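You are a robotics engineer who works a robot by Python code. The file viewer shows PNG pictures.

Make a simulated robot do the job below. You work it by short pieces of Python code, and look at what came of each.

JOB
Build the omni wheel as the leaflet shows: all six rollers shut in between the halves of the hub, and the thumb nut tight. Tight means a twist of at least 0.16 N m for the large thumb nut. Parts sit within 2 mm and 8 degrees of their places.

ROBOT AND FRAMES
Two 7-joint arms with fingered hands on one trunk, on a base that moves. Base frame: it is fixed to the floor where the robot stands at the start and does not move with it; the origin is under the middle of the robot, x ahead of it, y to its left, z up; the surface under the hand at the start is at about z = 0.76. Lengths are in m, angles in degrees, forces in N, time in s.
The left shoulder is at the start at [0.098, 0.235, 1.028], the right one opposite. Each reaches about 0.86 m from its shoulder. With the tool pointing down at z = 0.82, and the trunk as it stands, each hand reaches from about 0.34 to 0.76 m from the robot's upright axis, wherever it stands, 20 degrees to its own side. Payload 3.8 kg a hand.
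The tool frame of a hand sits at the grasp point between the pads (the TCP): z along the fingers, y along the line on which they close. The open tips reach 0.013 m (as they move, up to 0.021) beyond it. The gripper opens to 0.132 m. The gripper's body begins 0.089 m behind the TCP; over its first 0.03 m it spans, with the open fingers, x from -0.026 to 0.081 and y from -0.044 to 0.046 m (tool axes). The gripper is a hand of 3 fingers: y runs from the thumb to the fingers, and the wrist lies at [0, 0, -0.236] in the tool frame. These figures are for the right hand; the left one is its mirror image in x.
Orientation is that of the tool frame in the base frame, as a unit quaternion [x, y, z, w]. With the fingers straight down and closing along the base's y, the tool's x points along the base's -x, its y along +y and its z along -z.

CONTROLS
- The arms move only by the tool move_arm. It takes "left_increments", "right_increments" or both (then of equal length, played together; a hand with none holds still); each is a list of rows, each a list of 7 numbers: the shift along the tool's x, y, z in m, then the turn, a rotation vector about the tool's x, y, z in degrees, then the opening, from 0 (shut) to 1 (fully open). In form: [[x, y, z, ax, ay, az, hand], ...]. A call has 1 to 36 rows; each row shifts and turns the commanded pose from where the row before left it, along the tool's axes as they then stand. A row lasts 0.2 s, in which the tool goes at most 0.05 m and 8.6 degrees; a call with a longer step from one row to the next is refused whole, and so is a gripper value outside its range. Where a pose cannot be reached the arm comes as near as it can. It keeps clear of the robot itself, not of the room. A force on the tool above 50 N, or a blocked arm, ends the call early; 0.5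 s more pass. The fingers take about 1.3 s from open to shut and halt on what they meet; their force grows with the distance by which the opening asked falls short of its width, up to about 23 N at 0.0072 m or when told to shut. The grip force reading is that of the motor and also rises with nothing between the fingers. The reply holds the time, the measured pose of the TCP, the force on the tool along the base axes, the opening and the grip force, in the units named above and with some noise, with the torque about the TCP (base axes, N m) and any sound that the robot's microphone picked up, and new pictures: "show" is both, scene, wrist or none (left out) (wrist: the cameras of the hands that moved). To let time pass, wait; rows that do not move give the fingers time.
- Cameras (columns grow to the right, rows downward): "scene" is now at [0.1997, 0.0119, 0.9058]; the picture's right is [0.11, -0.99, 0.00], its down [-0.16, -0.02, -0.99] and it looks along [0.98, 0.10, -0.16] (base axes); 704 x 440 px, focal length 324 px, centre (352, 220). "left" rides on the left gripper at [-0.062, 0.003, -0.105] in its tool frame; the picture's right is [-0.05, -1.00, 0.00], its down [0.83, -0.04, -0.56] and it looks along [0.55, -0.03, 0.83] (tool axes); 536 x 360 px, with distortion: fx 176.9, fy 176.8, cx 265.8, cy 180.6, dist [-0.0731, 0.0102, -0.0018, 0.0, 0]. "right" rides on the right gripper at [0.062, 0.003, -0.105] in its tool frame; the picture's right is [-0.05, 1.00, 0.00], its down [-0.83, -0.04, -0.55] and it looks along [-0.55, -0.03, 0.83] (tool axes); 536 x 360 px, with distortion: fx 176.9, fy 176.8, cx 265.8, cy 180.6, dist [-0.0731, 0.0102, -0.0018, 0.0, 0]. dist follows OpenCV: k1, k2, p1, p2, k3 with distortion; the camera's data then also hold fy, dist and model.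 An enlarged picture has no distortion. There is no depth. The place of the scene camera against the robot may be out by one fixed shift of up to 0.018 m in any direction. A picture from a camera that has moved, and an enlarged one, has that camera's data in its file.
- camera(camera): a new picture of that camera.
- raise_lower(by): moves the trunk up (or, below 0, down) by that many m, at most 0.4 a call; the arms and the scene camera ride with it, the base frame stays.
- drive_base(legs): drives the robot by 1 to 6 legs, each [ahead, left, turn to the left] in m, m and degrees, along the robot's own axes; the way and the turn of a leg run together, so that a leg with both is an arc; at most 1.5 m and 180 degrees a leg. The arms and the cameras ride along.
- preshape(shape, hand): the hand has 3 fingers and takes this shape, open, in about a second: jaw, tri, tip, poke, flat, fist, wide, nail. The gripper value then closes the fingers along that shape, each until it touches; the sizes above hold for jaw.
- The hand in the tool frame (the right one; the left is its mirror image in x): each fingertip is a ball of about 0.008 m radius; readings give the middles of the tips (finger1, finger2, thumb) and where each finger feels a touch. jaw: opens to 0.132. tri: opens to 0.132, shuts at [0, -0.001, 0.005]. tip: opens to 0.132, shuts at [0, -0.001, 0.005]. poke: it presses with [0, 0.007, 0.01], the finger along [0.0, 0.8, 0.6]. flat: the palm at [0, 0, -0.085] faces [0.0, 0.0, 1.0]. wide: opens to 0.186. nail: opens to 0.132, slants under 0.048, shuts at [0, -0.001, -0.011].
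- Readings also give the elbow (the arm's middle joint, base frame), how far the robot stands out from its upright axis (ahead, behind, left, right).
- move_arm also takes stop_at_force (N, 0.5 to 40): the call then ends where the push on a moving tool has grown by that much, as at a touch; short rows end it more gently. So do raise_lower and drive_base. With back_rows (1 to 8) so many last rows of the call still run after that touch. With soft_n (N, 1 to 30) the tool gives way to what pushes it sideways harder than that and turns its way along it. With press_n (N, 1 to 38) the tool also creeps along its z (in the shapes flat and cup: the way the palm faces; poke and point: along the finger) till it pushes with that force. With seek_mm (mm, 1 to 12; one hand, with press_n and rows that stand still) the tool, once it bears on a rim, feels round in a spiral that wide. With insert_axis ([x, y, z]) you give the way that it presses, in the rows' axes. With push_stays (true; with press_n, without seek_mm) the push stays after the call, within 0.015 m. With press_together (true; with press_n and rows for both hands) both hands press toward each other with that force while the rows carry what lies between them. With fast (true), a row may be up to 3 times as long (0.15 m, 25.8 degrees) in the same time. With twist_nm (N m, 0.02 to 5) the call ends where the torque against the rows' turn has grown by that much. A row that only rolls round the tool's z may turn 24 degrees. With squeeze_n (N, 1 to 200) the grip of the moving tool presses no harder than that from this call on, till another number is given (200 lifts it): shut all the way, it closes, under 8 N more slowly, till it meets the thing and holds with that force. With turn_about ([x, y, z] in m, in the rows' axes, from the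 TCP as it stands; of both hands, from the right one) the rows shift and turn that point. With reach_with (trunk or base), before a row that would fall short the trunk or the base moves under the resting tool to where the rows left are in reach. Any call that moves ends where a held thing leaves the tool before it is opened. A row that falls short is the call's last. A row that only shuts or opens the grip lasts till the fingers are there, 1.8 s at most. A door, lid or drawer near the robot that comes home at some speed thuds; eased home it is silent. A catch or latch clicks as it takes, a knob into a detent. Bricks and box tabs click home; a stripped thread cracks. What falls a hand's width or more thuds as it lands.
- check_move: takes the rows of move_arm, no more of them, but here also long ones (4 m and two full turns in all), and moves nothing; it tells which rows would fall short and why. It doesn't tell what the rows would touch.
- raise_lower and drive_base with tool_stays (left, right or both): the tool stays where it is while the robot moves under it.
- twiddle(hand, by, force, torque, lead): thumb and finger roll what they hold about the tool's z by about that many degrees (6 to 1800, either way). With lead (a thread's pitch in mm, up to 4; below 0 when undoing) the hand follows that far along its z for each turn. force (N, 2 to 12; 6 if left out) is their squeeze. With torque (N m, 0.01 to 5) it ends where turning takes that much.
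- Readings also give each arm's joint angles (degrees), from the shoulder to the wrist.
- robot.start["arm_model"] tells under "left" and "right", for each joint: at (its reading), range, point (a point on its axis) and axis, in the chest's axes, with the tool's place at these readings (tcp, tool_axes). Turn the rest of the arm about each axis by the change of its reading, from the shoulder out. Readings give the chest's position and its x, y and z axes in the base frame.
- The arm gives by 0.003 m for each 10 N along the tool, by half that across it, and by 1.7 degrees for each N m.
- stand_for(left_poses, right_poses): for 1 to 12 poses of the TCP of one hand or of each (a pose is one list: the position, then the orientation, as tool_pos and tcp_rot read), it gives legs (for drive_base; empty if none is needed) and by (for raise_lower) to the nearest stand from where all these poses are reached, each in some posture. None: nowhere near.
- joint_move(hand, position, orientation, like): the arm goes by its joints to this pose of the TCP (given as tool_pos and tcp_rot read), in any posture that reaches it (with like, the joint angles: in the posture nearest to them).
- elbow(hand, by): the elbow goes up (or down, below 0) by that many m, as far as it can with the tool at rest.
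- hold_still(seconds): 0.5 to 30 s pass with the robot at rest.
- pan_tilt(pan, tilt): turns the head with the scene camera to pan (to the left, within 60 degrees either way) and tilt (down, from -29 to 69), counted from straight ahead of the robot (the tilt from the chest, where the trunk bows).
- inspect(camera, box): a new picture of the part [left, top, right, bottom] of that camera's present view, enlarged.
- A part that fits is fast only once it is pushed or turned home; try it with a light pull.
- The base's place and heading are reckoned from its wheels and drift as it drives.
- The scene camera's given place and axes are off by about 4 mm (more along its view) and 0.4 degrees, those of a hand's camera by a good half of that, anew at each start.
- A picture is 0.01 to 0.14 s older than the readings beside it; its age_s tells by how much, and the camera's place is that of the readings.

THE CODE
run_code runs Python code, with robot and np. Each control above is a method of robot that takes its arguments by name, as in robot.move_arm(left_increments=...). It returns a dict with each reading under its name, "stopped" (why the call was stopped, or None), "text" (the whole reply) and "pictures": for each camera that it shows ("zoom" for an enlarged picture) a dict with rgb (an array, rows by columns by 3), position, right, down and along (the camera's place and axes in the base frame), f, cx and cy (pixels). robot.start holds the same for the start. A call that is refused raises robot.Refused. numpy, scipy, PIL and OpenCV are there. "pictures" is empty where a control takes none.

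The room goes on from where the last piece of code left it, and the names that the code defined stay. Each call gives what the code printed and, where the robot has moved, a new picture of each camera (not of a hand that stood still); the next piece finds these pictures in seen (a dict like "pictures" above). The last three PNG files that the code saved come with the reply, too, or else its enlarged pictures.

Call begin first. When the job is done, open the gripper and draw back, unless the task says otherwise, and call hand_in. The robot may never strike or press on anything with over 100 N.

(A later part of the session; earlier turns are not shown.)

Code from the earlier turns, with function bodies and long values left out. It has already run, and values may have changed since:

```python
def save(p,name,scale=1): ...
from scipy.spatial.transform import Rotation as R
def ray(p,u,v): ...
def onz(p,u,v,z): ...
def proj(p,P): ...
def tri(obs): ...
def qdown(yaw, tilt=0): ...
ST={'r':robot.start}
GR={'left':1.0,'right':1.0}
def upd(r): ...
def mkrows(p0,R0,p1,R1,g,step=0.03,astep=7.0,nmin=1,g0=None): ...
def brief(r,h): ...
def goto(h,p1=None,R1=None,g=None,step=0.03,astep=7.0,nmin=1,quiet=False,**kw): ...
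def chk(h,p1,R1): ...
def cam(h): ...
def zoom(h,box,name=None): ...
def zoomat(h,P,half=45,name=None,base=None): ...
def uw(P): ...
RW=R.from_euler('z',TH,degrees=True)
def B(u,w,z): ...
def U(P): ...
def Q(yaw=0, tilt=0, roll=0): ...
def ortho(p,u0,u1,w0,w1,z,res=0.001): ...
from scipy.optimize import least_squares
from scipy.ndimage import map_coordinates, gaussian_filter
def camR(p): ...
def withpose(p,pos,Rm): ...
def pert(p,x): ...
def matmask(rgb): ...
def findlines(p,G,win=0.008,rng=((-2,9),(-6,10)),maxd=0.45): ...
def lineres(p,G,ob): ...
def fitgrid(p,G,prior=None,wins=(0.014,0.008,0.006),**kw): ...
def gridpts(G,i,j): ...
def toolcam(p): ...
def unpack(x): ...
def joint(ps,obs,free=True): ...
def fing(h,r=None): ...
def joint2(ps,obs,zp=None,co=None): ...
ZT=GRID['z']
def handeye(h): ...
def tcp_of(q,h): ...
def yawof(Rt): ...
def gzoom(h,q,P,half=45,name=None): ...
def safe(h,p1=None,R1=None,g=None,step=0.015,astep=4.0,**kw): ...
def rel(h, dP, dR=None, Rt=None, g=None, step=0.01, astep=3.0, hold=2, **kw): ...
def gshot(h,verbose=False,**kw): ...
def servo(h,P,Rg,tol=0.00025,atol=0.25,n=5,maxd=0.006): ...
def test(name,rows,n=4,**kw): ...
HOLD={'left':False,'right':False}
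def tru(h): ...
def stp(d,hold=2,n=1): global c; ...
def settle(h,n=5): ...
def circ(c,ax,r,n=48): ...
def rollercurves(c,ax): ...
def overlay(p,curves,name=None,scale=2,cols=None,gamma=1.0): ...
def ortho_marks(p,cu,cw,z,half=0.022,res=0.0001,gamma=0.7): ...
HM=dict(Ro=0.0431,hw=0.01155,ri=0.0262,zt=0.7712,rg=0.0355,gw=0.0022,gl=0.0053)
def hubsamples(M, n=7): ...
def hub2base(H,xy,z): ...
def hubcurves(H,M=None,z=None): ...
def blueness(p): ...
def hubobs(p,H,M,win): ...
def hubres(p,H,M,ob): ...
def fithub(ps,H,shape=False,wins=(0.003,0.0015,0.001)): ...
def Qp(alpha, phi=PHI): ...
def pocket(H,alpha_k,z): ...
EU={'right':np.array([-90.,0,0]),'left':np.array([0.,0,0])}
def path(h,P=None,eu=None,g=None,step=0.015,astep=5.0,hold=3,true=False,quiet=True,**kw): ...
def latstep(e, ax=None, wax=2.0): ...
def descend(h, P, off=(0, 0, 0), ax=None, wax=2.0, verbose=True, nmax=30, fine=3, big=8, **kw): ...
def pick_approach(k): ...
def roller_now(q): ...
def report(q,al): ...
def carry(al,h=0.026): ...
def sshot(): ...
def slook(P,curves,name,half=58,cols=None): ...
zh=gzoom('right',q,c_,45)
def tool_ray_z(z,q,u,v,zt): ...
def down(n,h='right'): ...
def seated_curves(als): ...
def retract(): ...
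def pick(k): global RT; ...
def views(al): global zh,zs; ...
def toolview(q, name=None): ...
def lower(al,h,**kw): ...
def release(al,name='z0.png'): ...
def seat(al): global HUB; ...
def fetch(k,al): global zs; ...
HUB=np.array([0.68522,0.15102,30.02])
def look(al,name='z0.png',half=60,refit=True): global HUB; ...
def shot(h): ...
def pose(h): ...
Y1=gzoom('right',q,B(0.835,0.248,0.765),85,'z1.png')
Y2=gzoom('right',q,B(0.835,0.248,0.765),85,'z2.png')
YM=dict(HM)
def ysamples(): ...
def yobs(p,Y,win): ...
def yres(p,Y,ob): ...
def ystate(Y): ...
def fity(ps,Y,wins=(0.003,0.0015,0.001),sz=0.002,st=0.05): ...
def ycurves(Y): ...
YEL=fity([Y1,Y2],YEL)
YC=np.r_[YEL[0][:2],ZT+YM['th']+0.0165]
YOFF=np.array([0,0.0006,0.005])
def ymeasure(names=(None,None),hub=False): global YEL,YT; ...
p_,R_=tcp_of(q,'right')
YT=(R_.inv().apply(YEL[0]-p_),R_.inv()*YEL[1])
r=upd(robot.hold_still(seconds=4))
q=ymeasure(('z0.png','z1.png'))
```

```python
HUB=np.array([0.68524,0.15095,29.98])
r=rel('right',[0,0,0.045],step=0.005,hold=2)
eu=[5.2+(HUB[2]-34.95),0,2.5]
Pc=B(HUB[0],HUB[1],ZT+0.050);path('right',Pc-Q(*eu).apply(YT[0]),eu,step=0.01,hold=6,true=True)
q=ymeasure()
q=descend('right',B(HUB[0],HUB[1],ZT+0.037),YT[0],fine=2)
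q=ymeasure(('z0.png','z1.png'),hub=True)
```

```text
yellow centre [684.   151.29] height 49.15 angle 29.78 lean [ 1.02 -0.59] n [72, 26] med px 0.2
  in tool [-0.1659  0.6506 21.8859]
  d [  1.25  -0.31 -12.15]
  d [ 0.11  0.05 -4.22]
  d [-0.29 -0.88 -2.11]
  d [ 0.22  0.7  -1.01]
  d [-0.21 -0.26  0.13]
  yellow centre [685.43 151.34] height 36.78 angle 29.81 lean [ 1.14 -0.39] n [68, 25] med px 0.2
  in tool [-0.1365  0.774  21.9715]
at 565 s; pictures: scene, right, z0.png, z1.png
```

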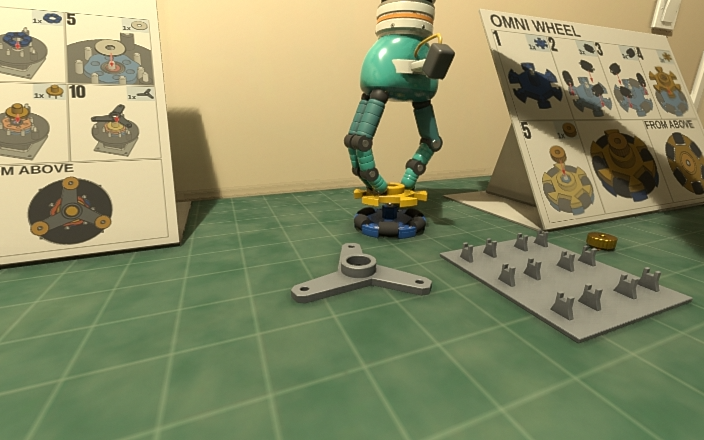

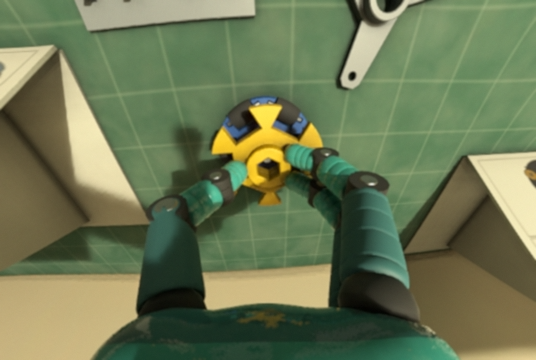

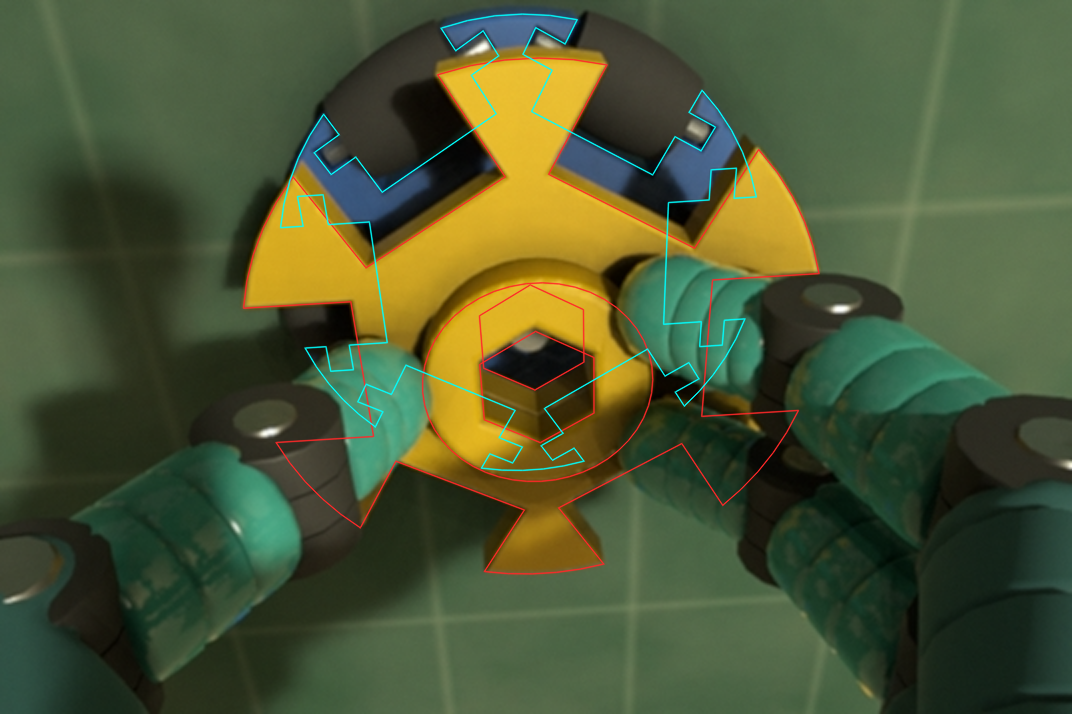

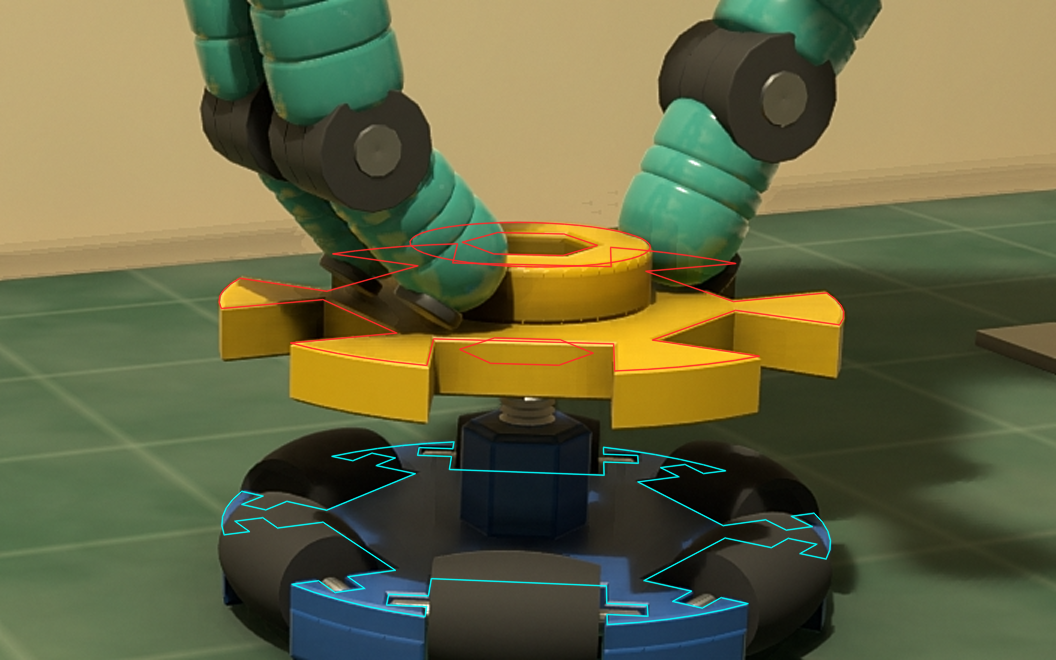

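```python
eu=EU['right']+[0.15,1.0,-0.4]
path('right',B(HUB[0],HUB[1],ZT+0.036)-Q(*eu).apply(YT[0]),eu,hold=6,true=True)
q=ymeasure()
q=descend('right',B(HUB[0],HUB[1],ZT+0.0275),YT[0],fine=3)
q=ymeasure()
for i in range(18):
    r=rel('right',[0,0,-0.001],hold=4);F=r['right_mean force']
    q=gshot('right');p_,R_=tcp_of(q,'right');c=U(p_+R_.apply(YT[0]))-[HUB[0],HUB[1],ZT]
    print(np.round(c*1000,2),F,r['right_width'])
    if F[2]>1.2 or c[2]<0.0110: break
q=ymeasure(('z0.png','z1.png'),hub=True)
```

```text
yellow centre [685.29 151.03] height 36.63 angle 29.77 lean [-0.42  0.89] n [70, 28] med px 0.19
  in tool [-0.1958  0.7775 22.029 ]
  d [-0.06 -0.1  -9.14]
  d [ 0.1  -0.05 -2.59]
  d [ 0.11 -0.04 -1.45]
  d [ 0.09 -0.02 -1.49]
  d [ 0.1  -0.04 -0.34]
  yellow centre [685.08 150.98] height 27.86 angle 29.80 lean [-0.22  0.8 ] n [63, 29] med px 0.21
  in tool [-0.143   0.7652 22.0175]
[ 0.69 -0.28 26.51] [0.1, -0.17, -0.32] 0.0257
[ 0.33 -0.11 25.31] [-0.08, -0.13, -0.23] 0.0257
[ 0.32 -0.06 24.14] [0.1, -0.08, -0.39] 0.0257
[ 0.35 -0.09 24.2 ] [-0.01, 0.3, -0.41] 0.0257
[ 0.31 -0.04 22.07] [0.27, -0.04, -0.24] 0.0258
[ 0.31 -0.04 20.9 ] [-0.28, -0.18, -0.45] 0.0258
[ 0.34 -0.03 20.95] [0.05, 0.17, -0.09] 0.0258
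[ 0.39 -0.12 19.26] [0.21, -0.06, -0.41] 0.0258
[ 0.4  -0.13 18.11] [-0.22, -0.11, -0.54] 0.0258
[ 0.3   0.05 16.96] [-0.07, 0.49, -0.48] 0.0268
[ 0.28  0.08 16.86] [-0.2, 0.1, -0.4] 0.0268
[ 0.35  0.16 15.89] [0.02, 0.14, 0.65] 0.023
[ 0.38  0.37 16.17] [-0.07, 0.05, 4.41] 0.0223
  yellow centre [685.27 151.11] height 16.18 angle 30.47 lean [-3.34 -0.68] n [45, 17] med px 0.33
  in tool [ 0.2156  0.5511 21.9784]
at 587 s; pictures: scene, right, z0.png, z1.png
```

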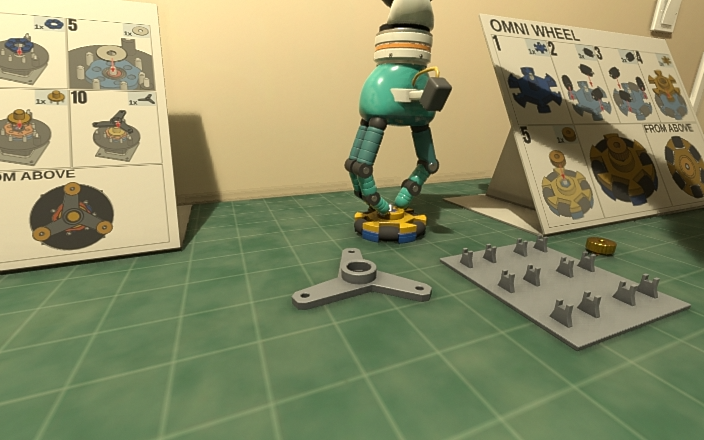

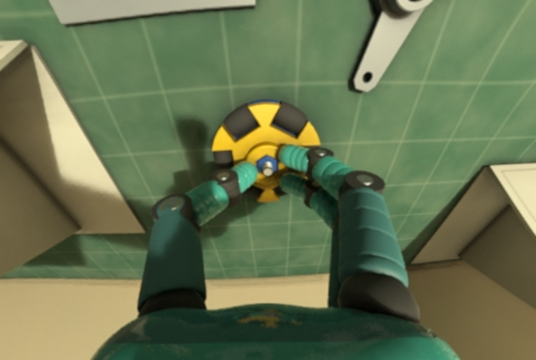

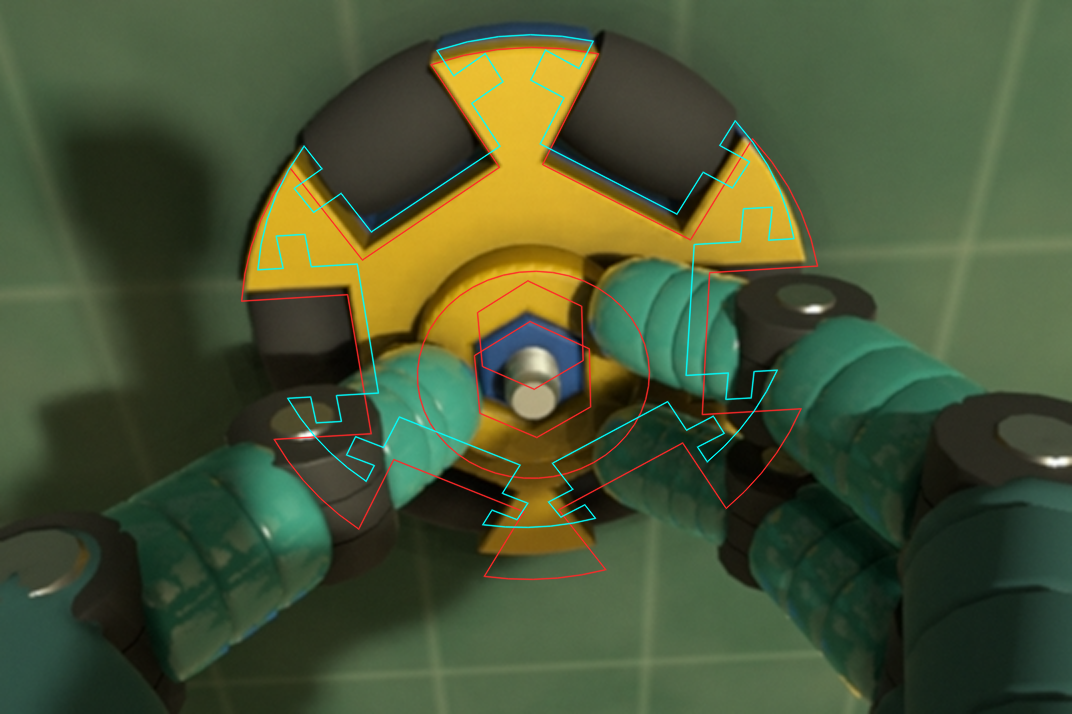

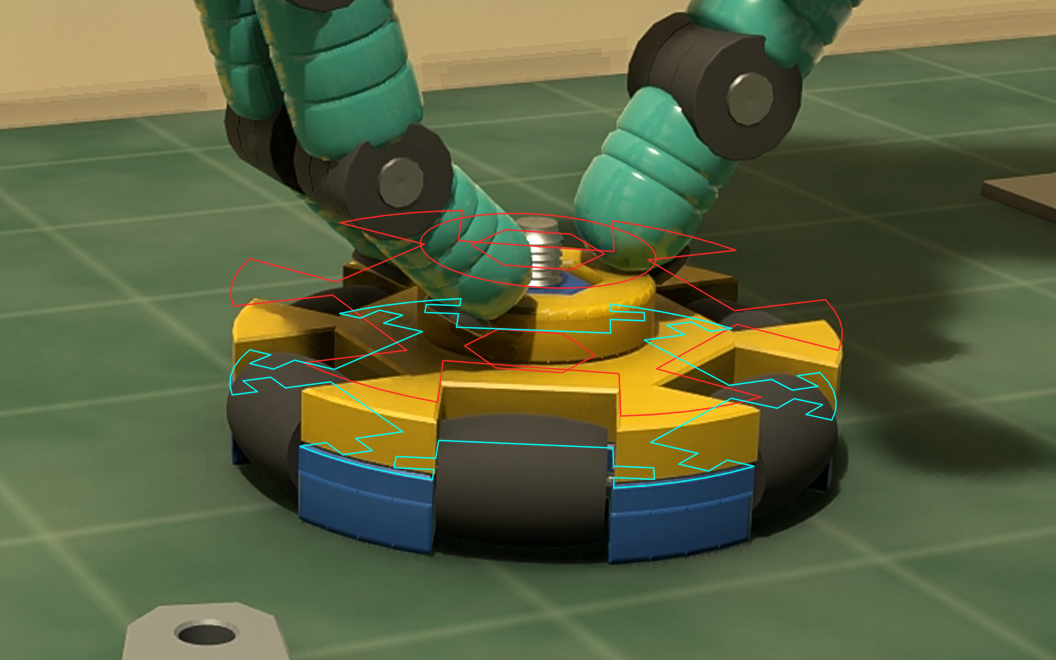

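```python
r=rel('right',[0,0,0.003],g=0.3,step=0.001,hold=3);HOLD['right']=False
r=rel('right',[0,0,0.04],step=0.008,hold=2)
path('right',B(0.72,0.15,0.835),[0,0,0],g=0.8,hold=6)
q=gshot('right',True);W1=gzoom('right',q,B(HUB[0],HUB[1],0.775),95);sq=sshot();zs=gzoom('scene',sq,B(HUB[0],HUB[1],0.775),58)
YEL=fity([W1,zs],(B(HUB[0],HUB[1],0.7712),RW*R.from_euler('z',30,degrees=True)),sz=0.01,st=0.1)
save(W1,'z0.png',2);save(zs,'z1.png',1.5)
```

```text
grid n 142 med 0.04 d [-1.09 -0.25  0.12] [-0.03  0.04  0.05]
  yellow centre [685.46 150.46] height 11.79 angle 29.72 lean [-0.43  0.29] n [78, 39] med px 0.38
at 591 s; pictures: scene, right, z0.png, z1.png
```

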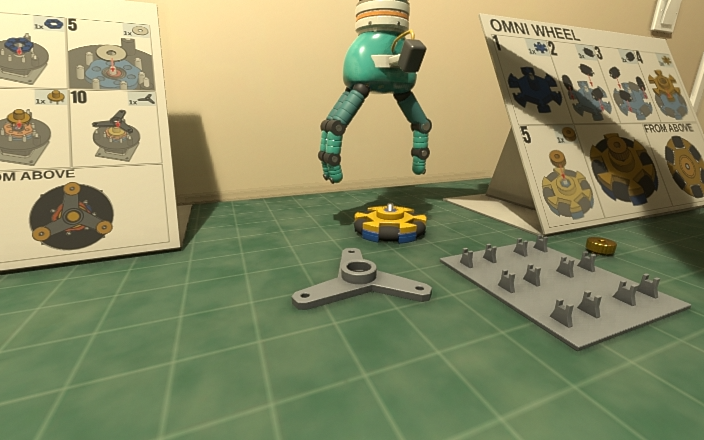

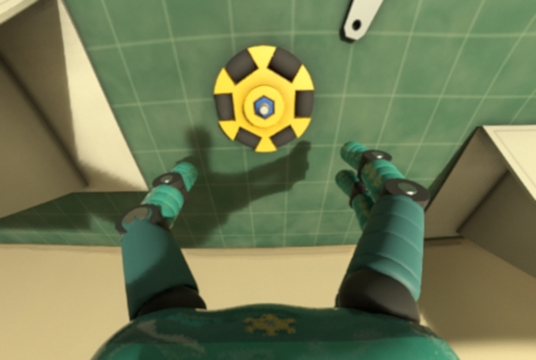

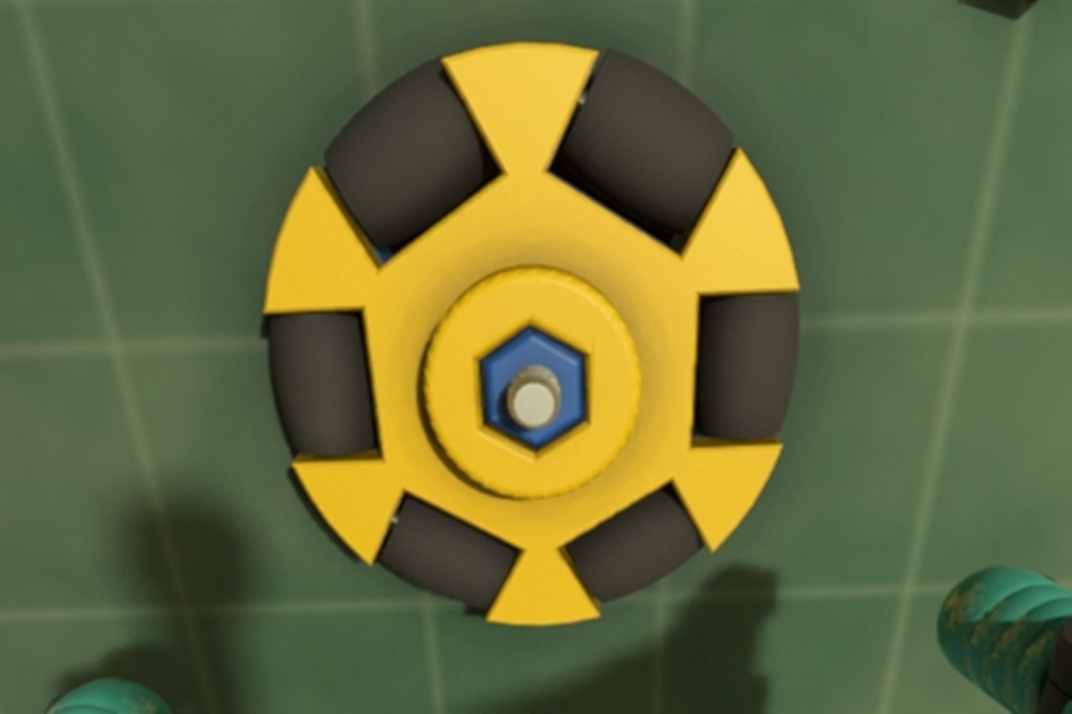

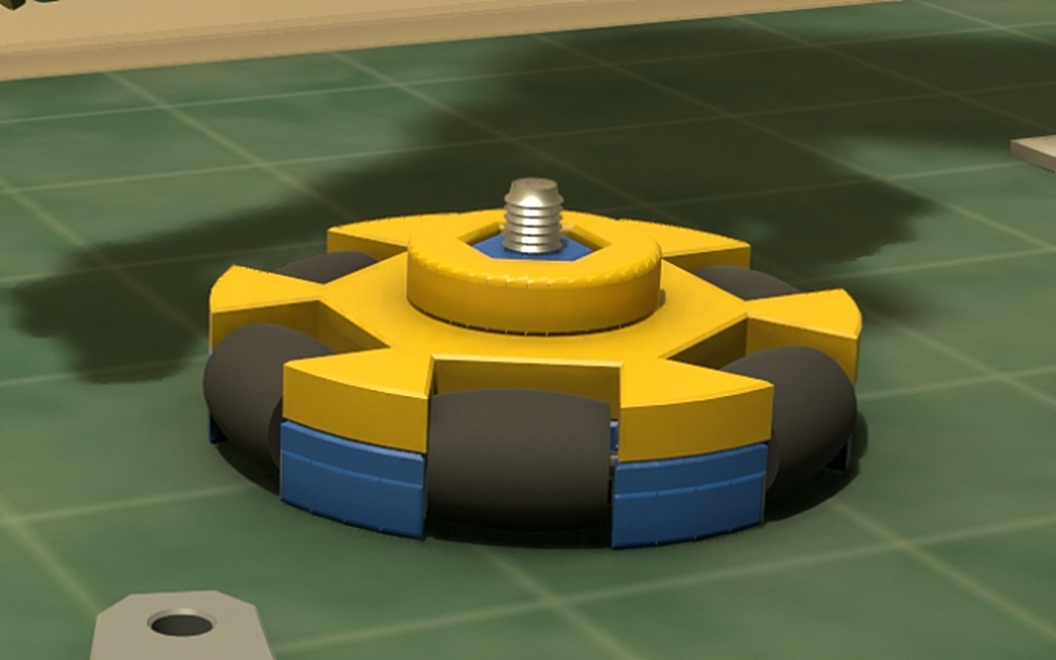

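```python
ST_,e=tri([(W1,534/2,404/2),(zs,534/1.5,183/1.5)]);print('stud top',U(ST_)*1000,e)
path('right',B(0.70,0.14,0.86))
path('right',B(0.565,0.03,0.86),[0,0,0],g=0.5)
path('right',B(0.56,0.01,0.83),[0,0,0],hold=6);print(ST['r']['right_joint angles'],U(np.array(ST['r']['right_elbow'])))
q=gshot('right',True);N1=gzoom('right',q,B(0.548,-0.013,0.768),45,'z0.png');QN=q
sq=sshot();N2=gzoom('scene',sq,B(0.548,-0.013,0.768),58);save(N2,'z1.png',1.5)
```

```text
stud top [685.2186 150.7965 795.5098] [array([0.3, 0.2]), array([0.5, 0.1])]
[96.4, 128.9, -73.9, 134.6, 104.9, -72.3, -50.8] [ 0.3205 -0.1538  1.1471]
  grid n 150 med 0.05 d [ 0.09  0.93 -0.38] [-0.07  0.1   0.01]
at 598 s; pictures: scene, right, z0.png, z1.png
```

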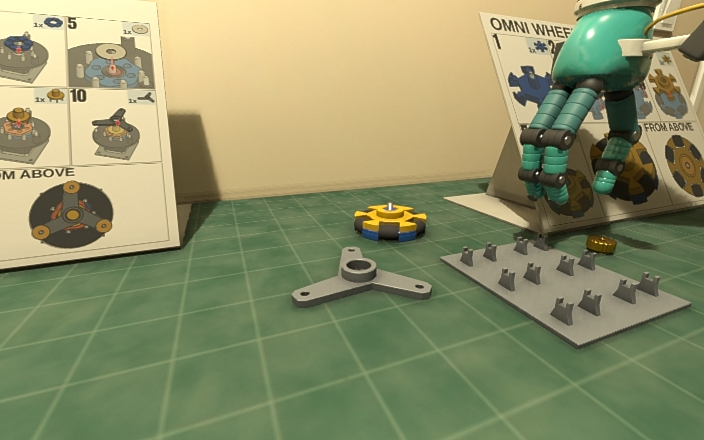

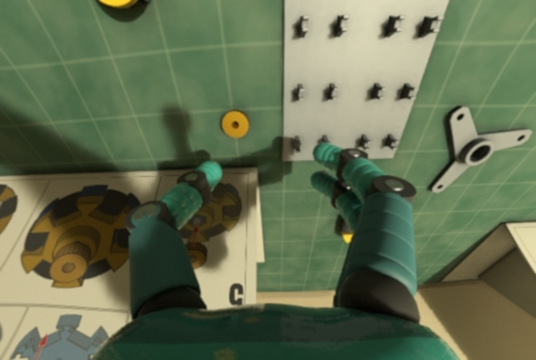

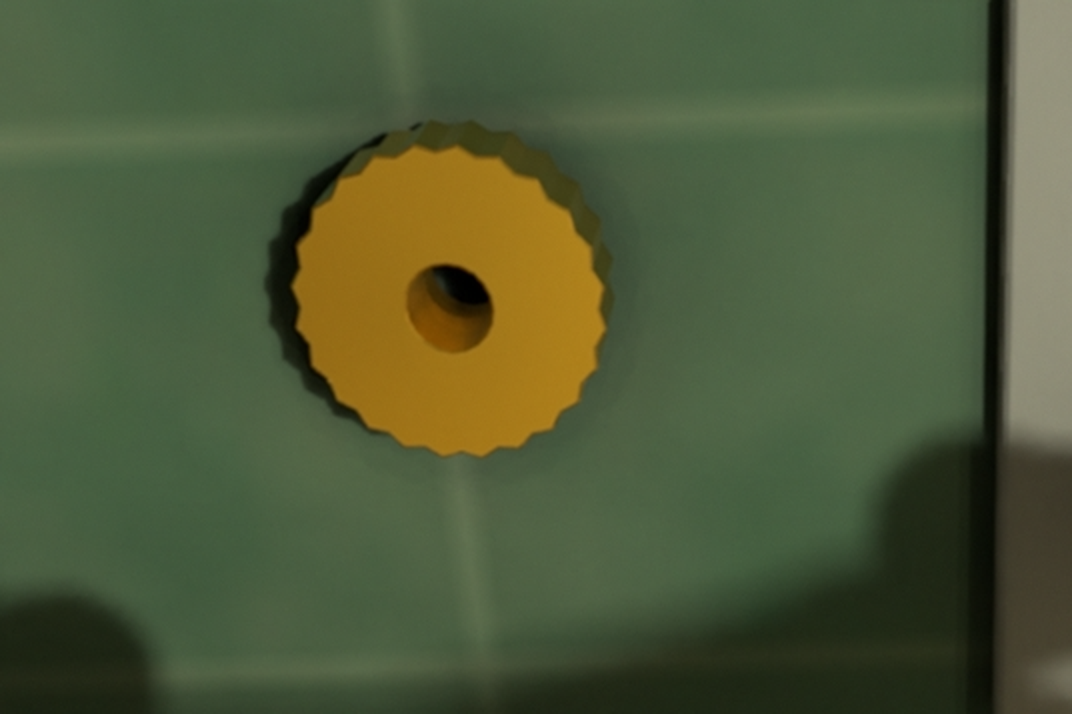

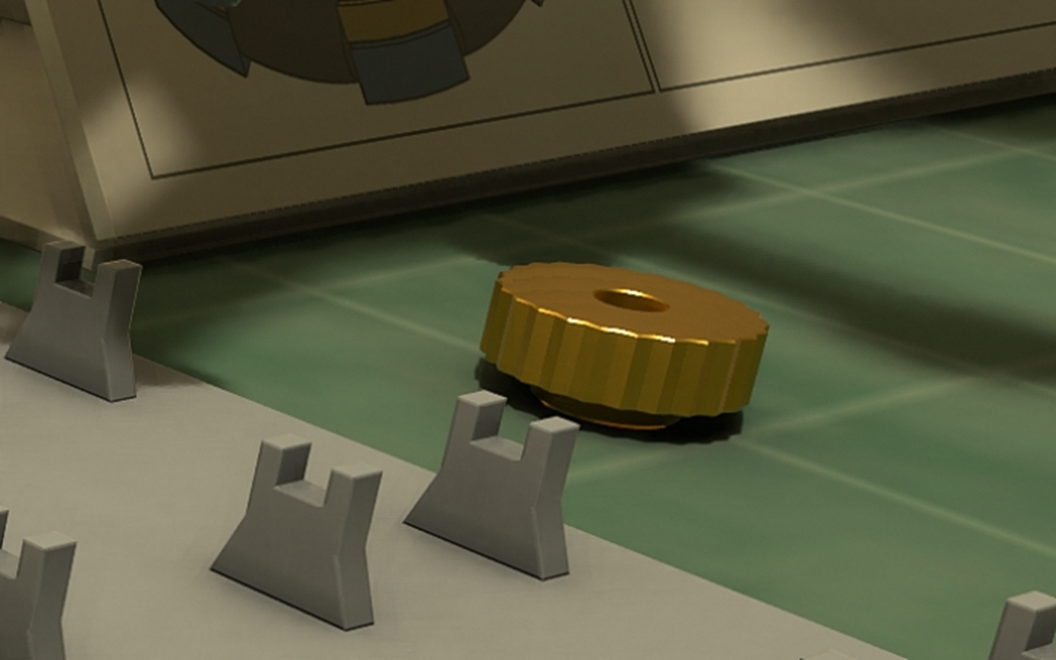

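```python
NT,e=tri([(N1,450/2,308/2),(N2,632/1.5,300/1.5)]);print('nut top',U(NT)*1000,e)
zt=NT[2]
print([np.round(np.linalg.norm(onz(N1,u/2,v/2,zt)-NT)*1000,2) for u,v in [(291,287),(607,327),(456,146),(445,457),(406,305),(494,310)]])
def vcurves(c,specs): return [circ(c+np.array([0,0,dz]),np.array([0,0,1.]),r) for dz,r in specs]
NM=dict(h=zt-ZT,r=0.0125,hk=0.008,rc=0.008)
overlay(N2,vcurves(NT,[(0,NM['r']),(-NM['hk'],NM['r']),(-NM['h'],NM['rc'])]),'z0.png',scale=1.5,gamma=0.7)
print('leaflet corner',U(tri([(QN,257,168),(sq,544,231)])[0]))
o,d=ray(sq,481,13);o=U(o);d=U(d);print('leaflet top',o+d*(-0.008-o[1])/d[1])
L=cam('left');save(L,'z1.png',2)
```

```text
nut top [541.4664 -18.9512 773.1857] [array([-0.1, -0.2]), array([-0.2, -0.1])]
[np.float64(12.56), np.float64(12.56), np.float64(12.38), np.float64(12.46), np.float64(3.48), np.float64(3.52)]
leaflet corner [ 0.5928 -0.0027  0.7671]
leaflet top [ 0.7427 -0.008   1.0242]
at 598 s; pictures: z0.png, z1.png
```

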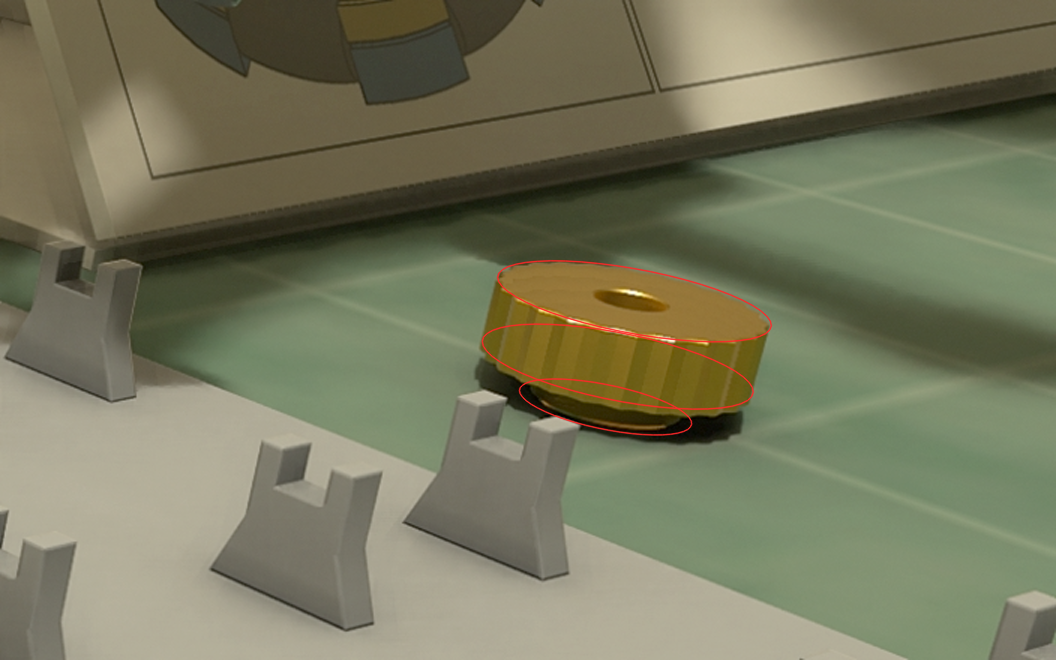

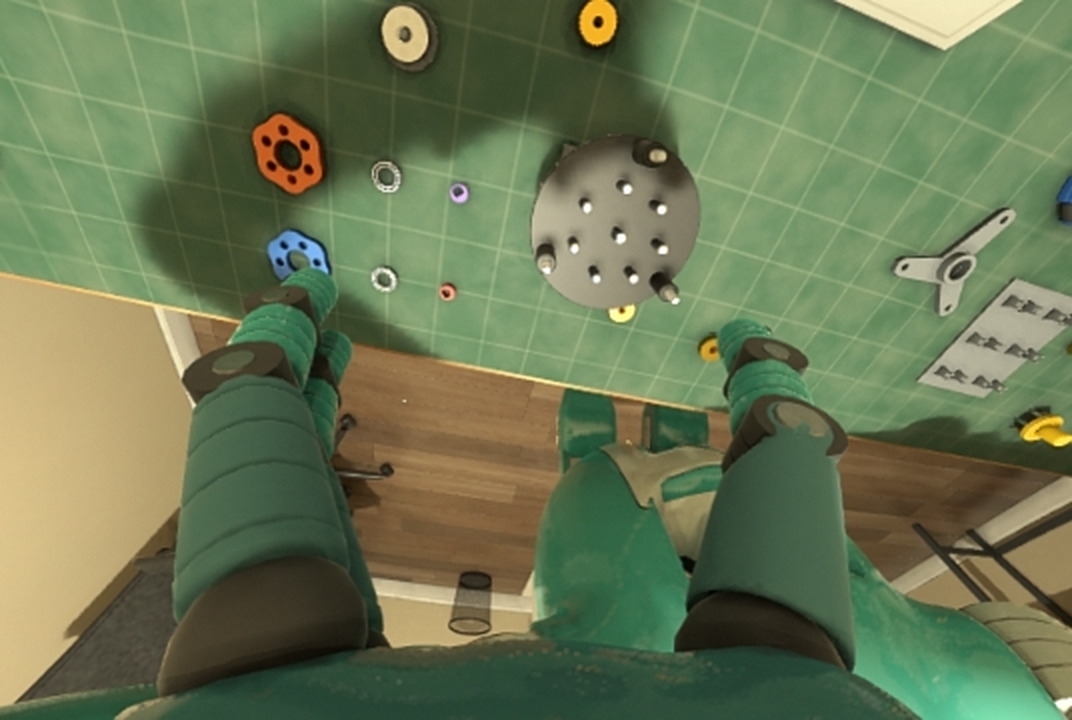

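```python
NM=dict(h=0.013,r=0.0125,hk=0.009,rc=0.007)
path('right',B(0.5415,-0.015,0.825),[0,0,0],hold=1)
r=upd(robot.preshape(shape='tip',hand='right'));GR['right']=1.0
NC=np.r_[NT[:2],ZT+0.016];NOFF=np.array([0,0.001,0])
r=rel('right',[0,0,0],g=0.26,hold=2)
path('right',NC-Q(0).apply(NOFF)+[0,0,0.025],[0,0,0],g=0.26,hold=6,true=True)
q=descend('right',NC,NOFF,fine=3);fing('right');print(ST['r']['right_joint angles'])
slook(NT,[],'z0.png')
r=rel('right',[0,0,0],g=0.0,hold=6,squeeze_n=6);HOLD['right']=True;brief(r,'right');fing('right')
q=gshot('right');p_,R_=tcp_of(q,'right');print(R_.inv().apply(NT-p_)*1000)
z=gzoom('right',q,NT,45);overlay(z,vcurves(NT,[(0,NM['r']),(0,0.0035)]),'z1.png')
slook(NT,[],'z2.png');
```

```text
d [  0.85   0.22 -24.83]
  d [ -0.12   0.59 -17.37]
  d [-0.62 -0.59 -9.47]
  d [-0.33  0.53 -3.83]
  d [-0.38  0.55 -2.32]
  d [-0.36  0.55 -1.31]
  d [-0.33  0.53 -0.29]
tip 0.0356 [[0.0119, 0.0249, 0.005], [-0.0116, 0.0247, 0.0047], [0.0, -0.0268, 0.0038]]
[92.8, 131.2, -84.8, 135.0, 98.2, -61.7, -55.2]
right t 615.6 pos [ 0.5108 -0.1783  0.775 ] z [-0.004  0.001 -1.   ] yaw(y) -16.9 F [0.6, 0.4, 0.5] M [-0.01, 0.0, -0.02] w 0.0175 gf 5.2 stop: None
   >> left_mean force: [0.02, -0.21, 0.15]
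   >> right_mean force: [-0.1, 0.04, 0.09]
   >> right_touch: [[0.0087, 0.0105, 0.0047], [-0.0068, 0.0116, 0.0052], [0.0007, -0.0115, 0.0036]]
   >> right joints allow a turn about the tool's z of: [230.0, -110.0]
tip 0.0175 [[0.0122, 0.017, 0.0052], [-0.0118, 0.0166, 0.0051], [-0.0006, -0.0183, 0.004]]
[0.2661 1.545  3.2761]
at 616 s; pictures: scene, right, z0.png, z1.png, z2.png
```

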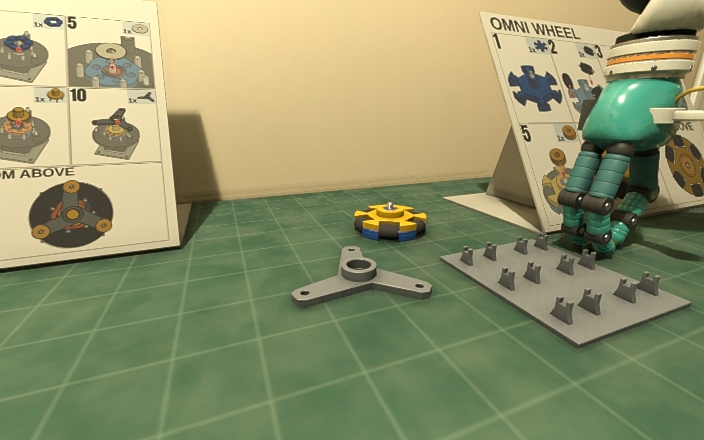

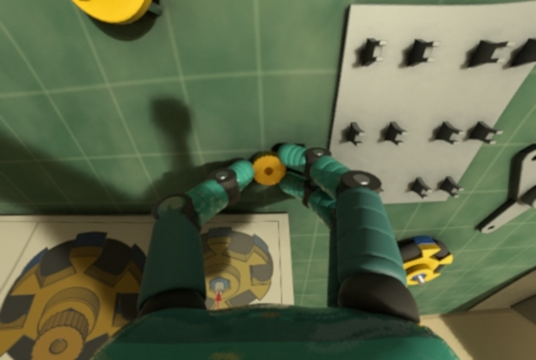

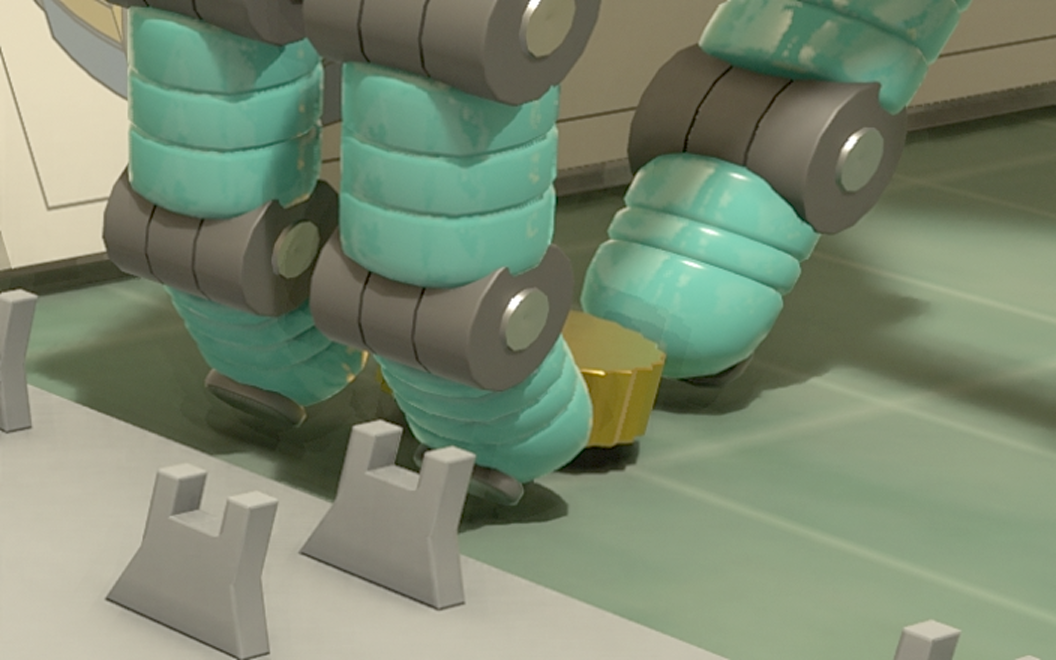

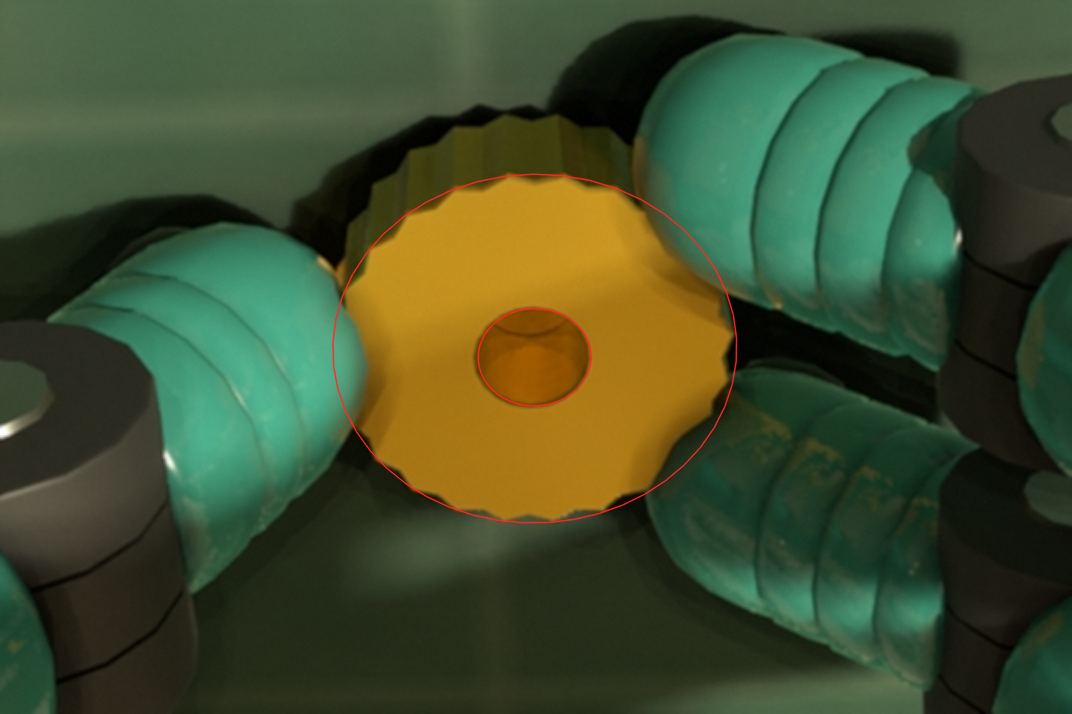

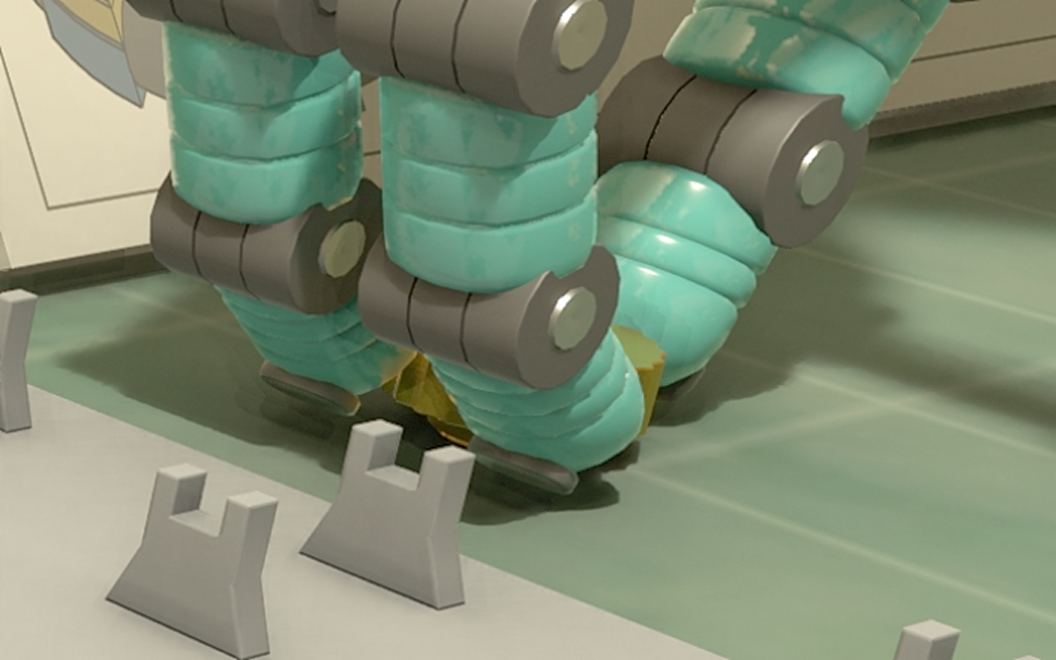

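```python
r=rel('right',[0,0,0],g=0.21,hold=3)
for i in range(2):
    r=rel('right',[0,0,-0.001],hold=5);print(r['right_mean force'],r.get('right_touch'))
    if r['right_mean force'][2]>0.6: break
r=rel('right',[0,0,0],g=0.0,hold=6,squeeze_n=6);brief(r,'right');fing('right')
q=gshot('right');p_,R_=tcp_of(q,'right');NTt=R_.inv().apply(NT-p_);print(NTt*1000,U(R_.apply([0,0,1])))
NAX=R_.inv().apply([0,0,1.])
r=rel('right',[0,0,0.01],step=0.002,hold=3);brief(r,'right')
path('right',B(0.5415,-0.01,0.84))
path('right',B(0.62,0.12,0.85),[30,0,0])
path('right',B(0.685,0.14,0.85),[120,0,0],hold=6);print(ST['r']['right_joint angles'],ST['r']["right joints allow a turn about the tool's z of"],U(np.array(ST['r']['right_elbow'])))
def nutview(q,n0='z0.png',n1='z1.png'):
    global zh,zs
    p_,R_=tcp_of(q,'right');c=p_+R_.apply(NTt);a=R_.apply(NAX)
    cs=[circ(c-a*dz,a,r) for dz,r in [(0,NM['r']),(0,0.0035),(NM['hk'],NM['r']),(NM['h'],NM['rc'])]]
    zh=gzoom('right',q,c,45)
    if n0: overlay(zh,cs[:3],n0)
    zs=slook(c-a*0.01,cs,n1)
    print('  nut bottom rel. stud top',np.round(U(c-a*NM['h']-ST_)*1000,2),'lean',np.round(np.degrees(U(a)[:2]),2))
q=gshot('right');nutview(q)
```

```text
[0.02, 0.17, -0.1] None
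[-0.1, -0.05, 0.84] [None, None, [-0.0025, -0.0256, 0.0147]]
right t 622.1 pos [ 0.5109 -0.1783  0.7749] z [-0.004  0.001 -1.   ] yaw(y) -16.9 F [0.0, -0.4, 1.0] M [-0.04, -0.01, 0.0] w 0.0166 gf 5.9 stop: None
   >> left_mean force: [-0.02, 0.09, -0.07]
   >> right_mean force: [-0.19, -0.55, 1.08]
   >> right_touch: [[0.0073, 0.0123, 0.0048], [-0.0071, 0.0124, 0.0048], [-0.0002, -0.0114, 0.0061]]
   >> right joints allow a turn about the tool's z of: [230.0, -110.0]
tip 0.0166 [[0.012, 0.0172, 0.005], [-0.011, 0.016, 0.0056], [0.0007, -0.0168, 0.0036]]
[0.2839 1.6234 1.4342] [-0.0037 -0.0008 -1.    ]
right t 623.8 pos [ 0.5129 -0.1776  0.7837] z [-0.004  0.001 -1.   ] yaw(y) -16.9 F [-0.4, -0.8, -0.1] M [0.03, 0.04, 0.01] w 0.0166 gf 6.2 stop: None
   >> left_mean force: [-0.07, -0.01, 0.02]
   >> right_mean force: [-0.31, 0.09, -0.48]
   >> right_touch: [[0.0076, 0.0118, 0.0051], [-0.0069, 0.0124, 0.0057], [0.0002, -0.0096, 0.0045]]
   >> right joints allow a turn about the tool's z of: [230.0, -110.0]
[102.9, 91.9, -62.8, 115.0, 100.5, -90.7, -151.0] [320.0, -20.0] [ 0.5031 -0.1026  1.0774]
  nut bottom rel. stud top [ -4.19 -12.25  40.54] lean [ 0.28 -0.04]
at 633 s; pictures: scene, right, z0.png, z1.png
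```

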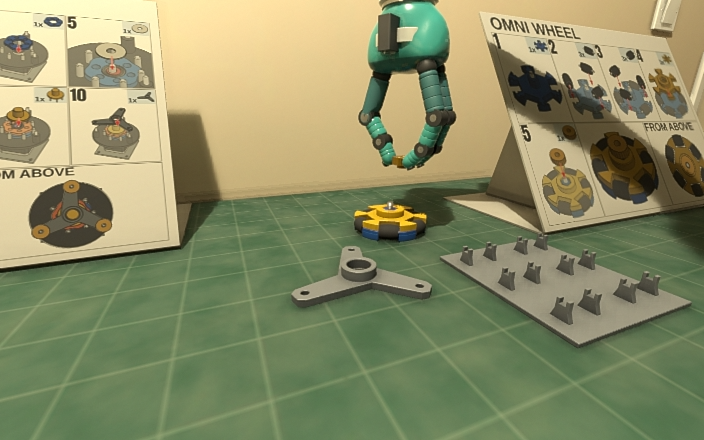

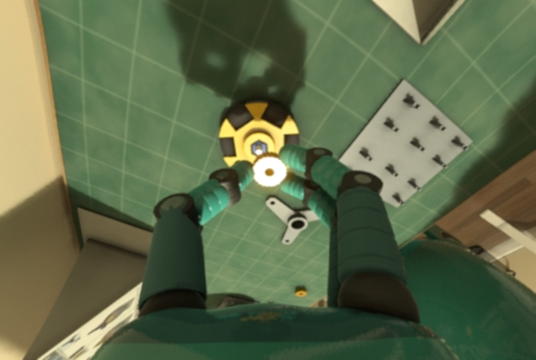

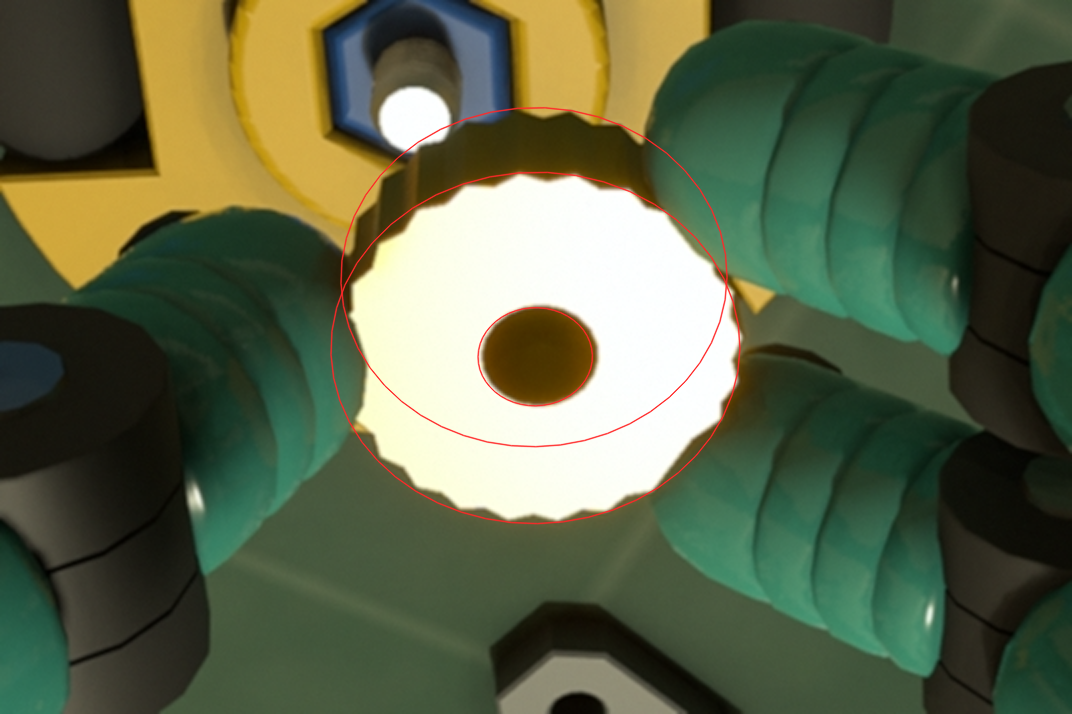

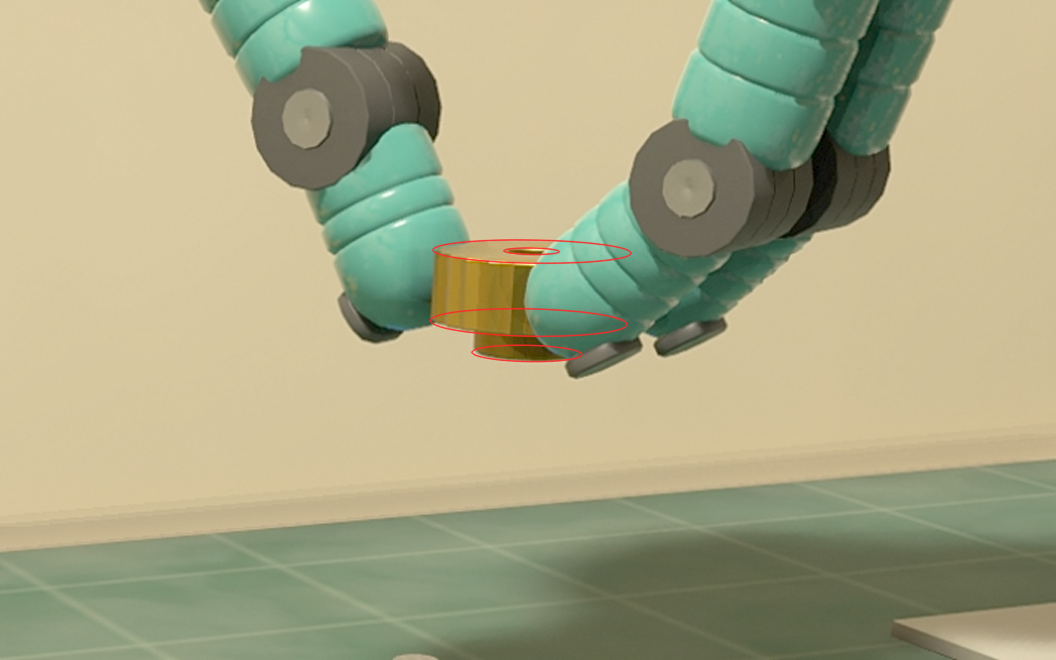

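```python
NTt=NTt+[0,0.00025,0]
NB=NTt-NAX*NM['h']
ST_=B(0.68523,0.15085,0.7955)
path('right',ST_+[0,0,0.015]-Q(120).apply(NB),[120,0,0],hold=6,true=True)
q=descend('right',ST_+[0,0,0.002],NB,fine=3)
nutview(q,None,'z2.png')
for i in range(7):
    r=rel('right',[0,0,-0.001],hold=5);F=r['right_mean force']
    q=gshot('right');p_,R_=tcp_of(q,'right');c=U(p_+R_.apply(NB)-ST_)
    print(np.round(c*1000,2),F,r['right_width'])
    if F[2]>0.7: break
nutview(q)
```

```text
d [  0.32  -0.27 -13.41]
  d [ 0.03 -0.7  -5.08]
  d [ 0.4   0.24 -2.95]
  d [ 0.41  0.2  -1.8 ]
  d [ 0.43  0.2  -0.66]
  d [0.41 0.18 0.47]
  nut bottom rel. stud top [-0.41 -0.18  1.53] lean [ 0.28 -0.04]
[-0.34 -0.22  0.88] [-0.16, -0.16, -0.39] 0.017
[-0.31 -0.2  -0.2 ] [0.27, 0.13, -0.13] 0.017
[-0.52 -0.9  -0.98] [0.77, 0.15, 0.59] 0.0166
[-0.45 -0.79 -1.41] [0.74, 0.11, 2.08] 0.0168
  nut bottom rel. stud top [-0.45 -0.79 -1.41] lean [ 0.24 -0.04]
at 647 s; pictures: scene, right, z2.png, z0.png, z1.png
```

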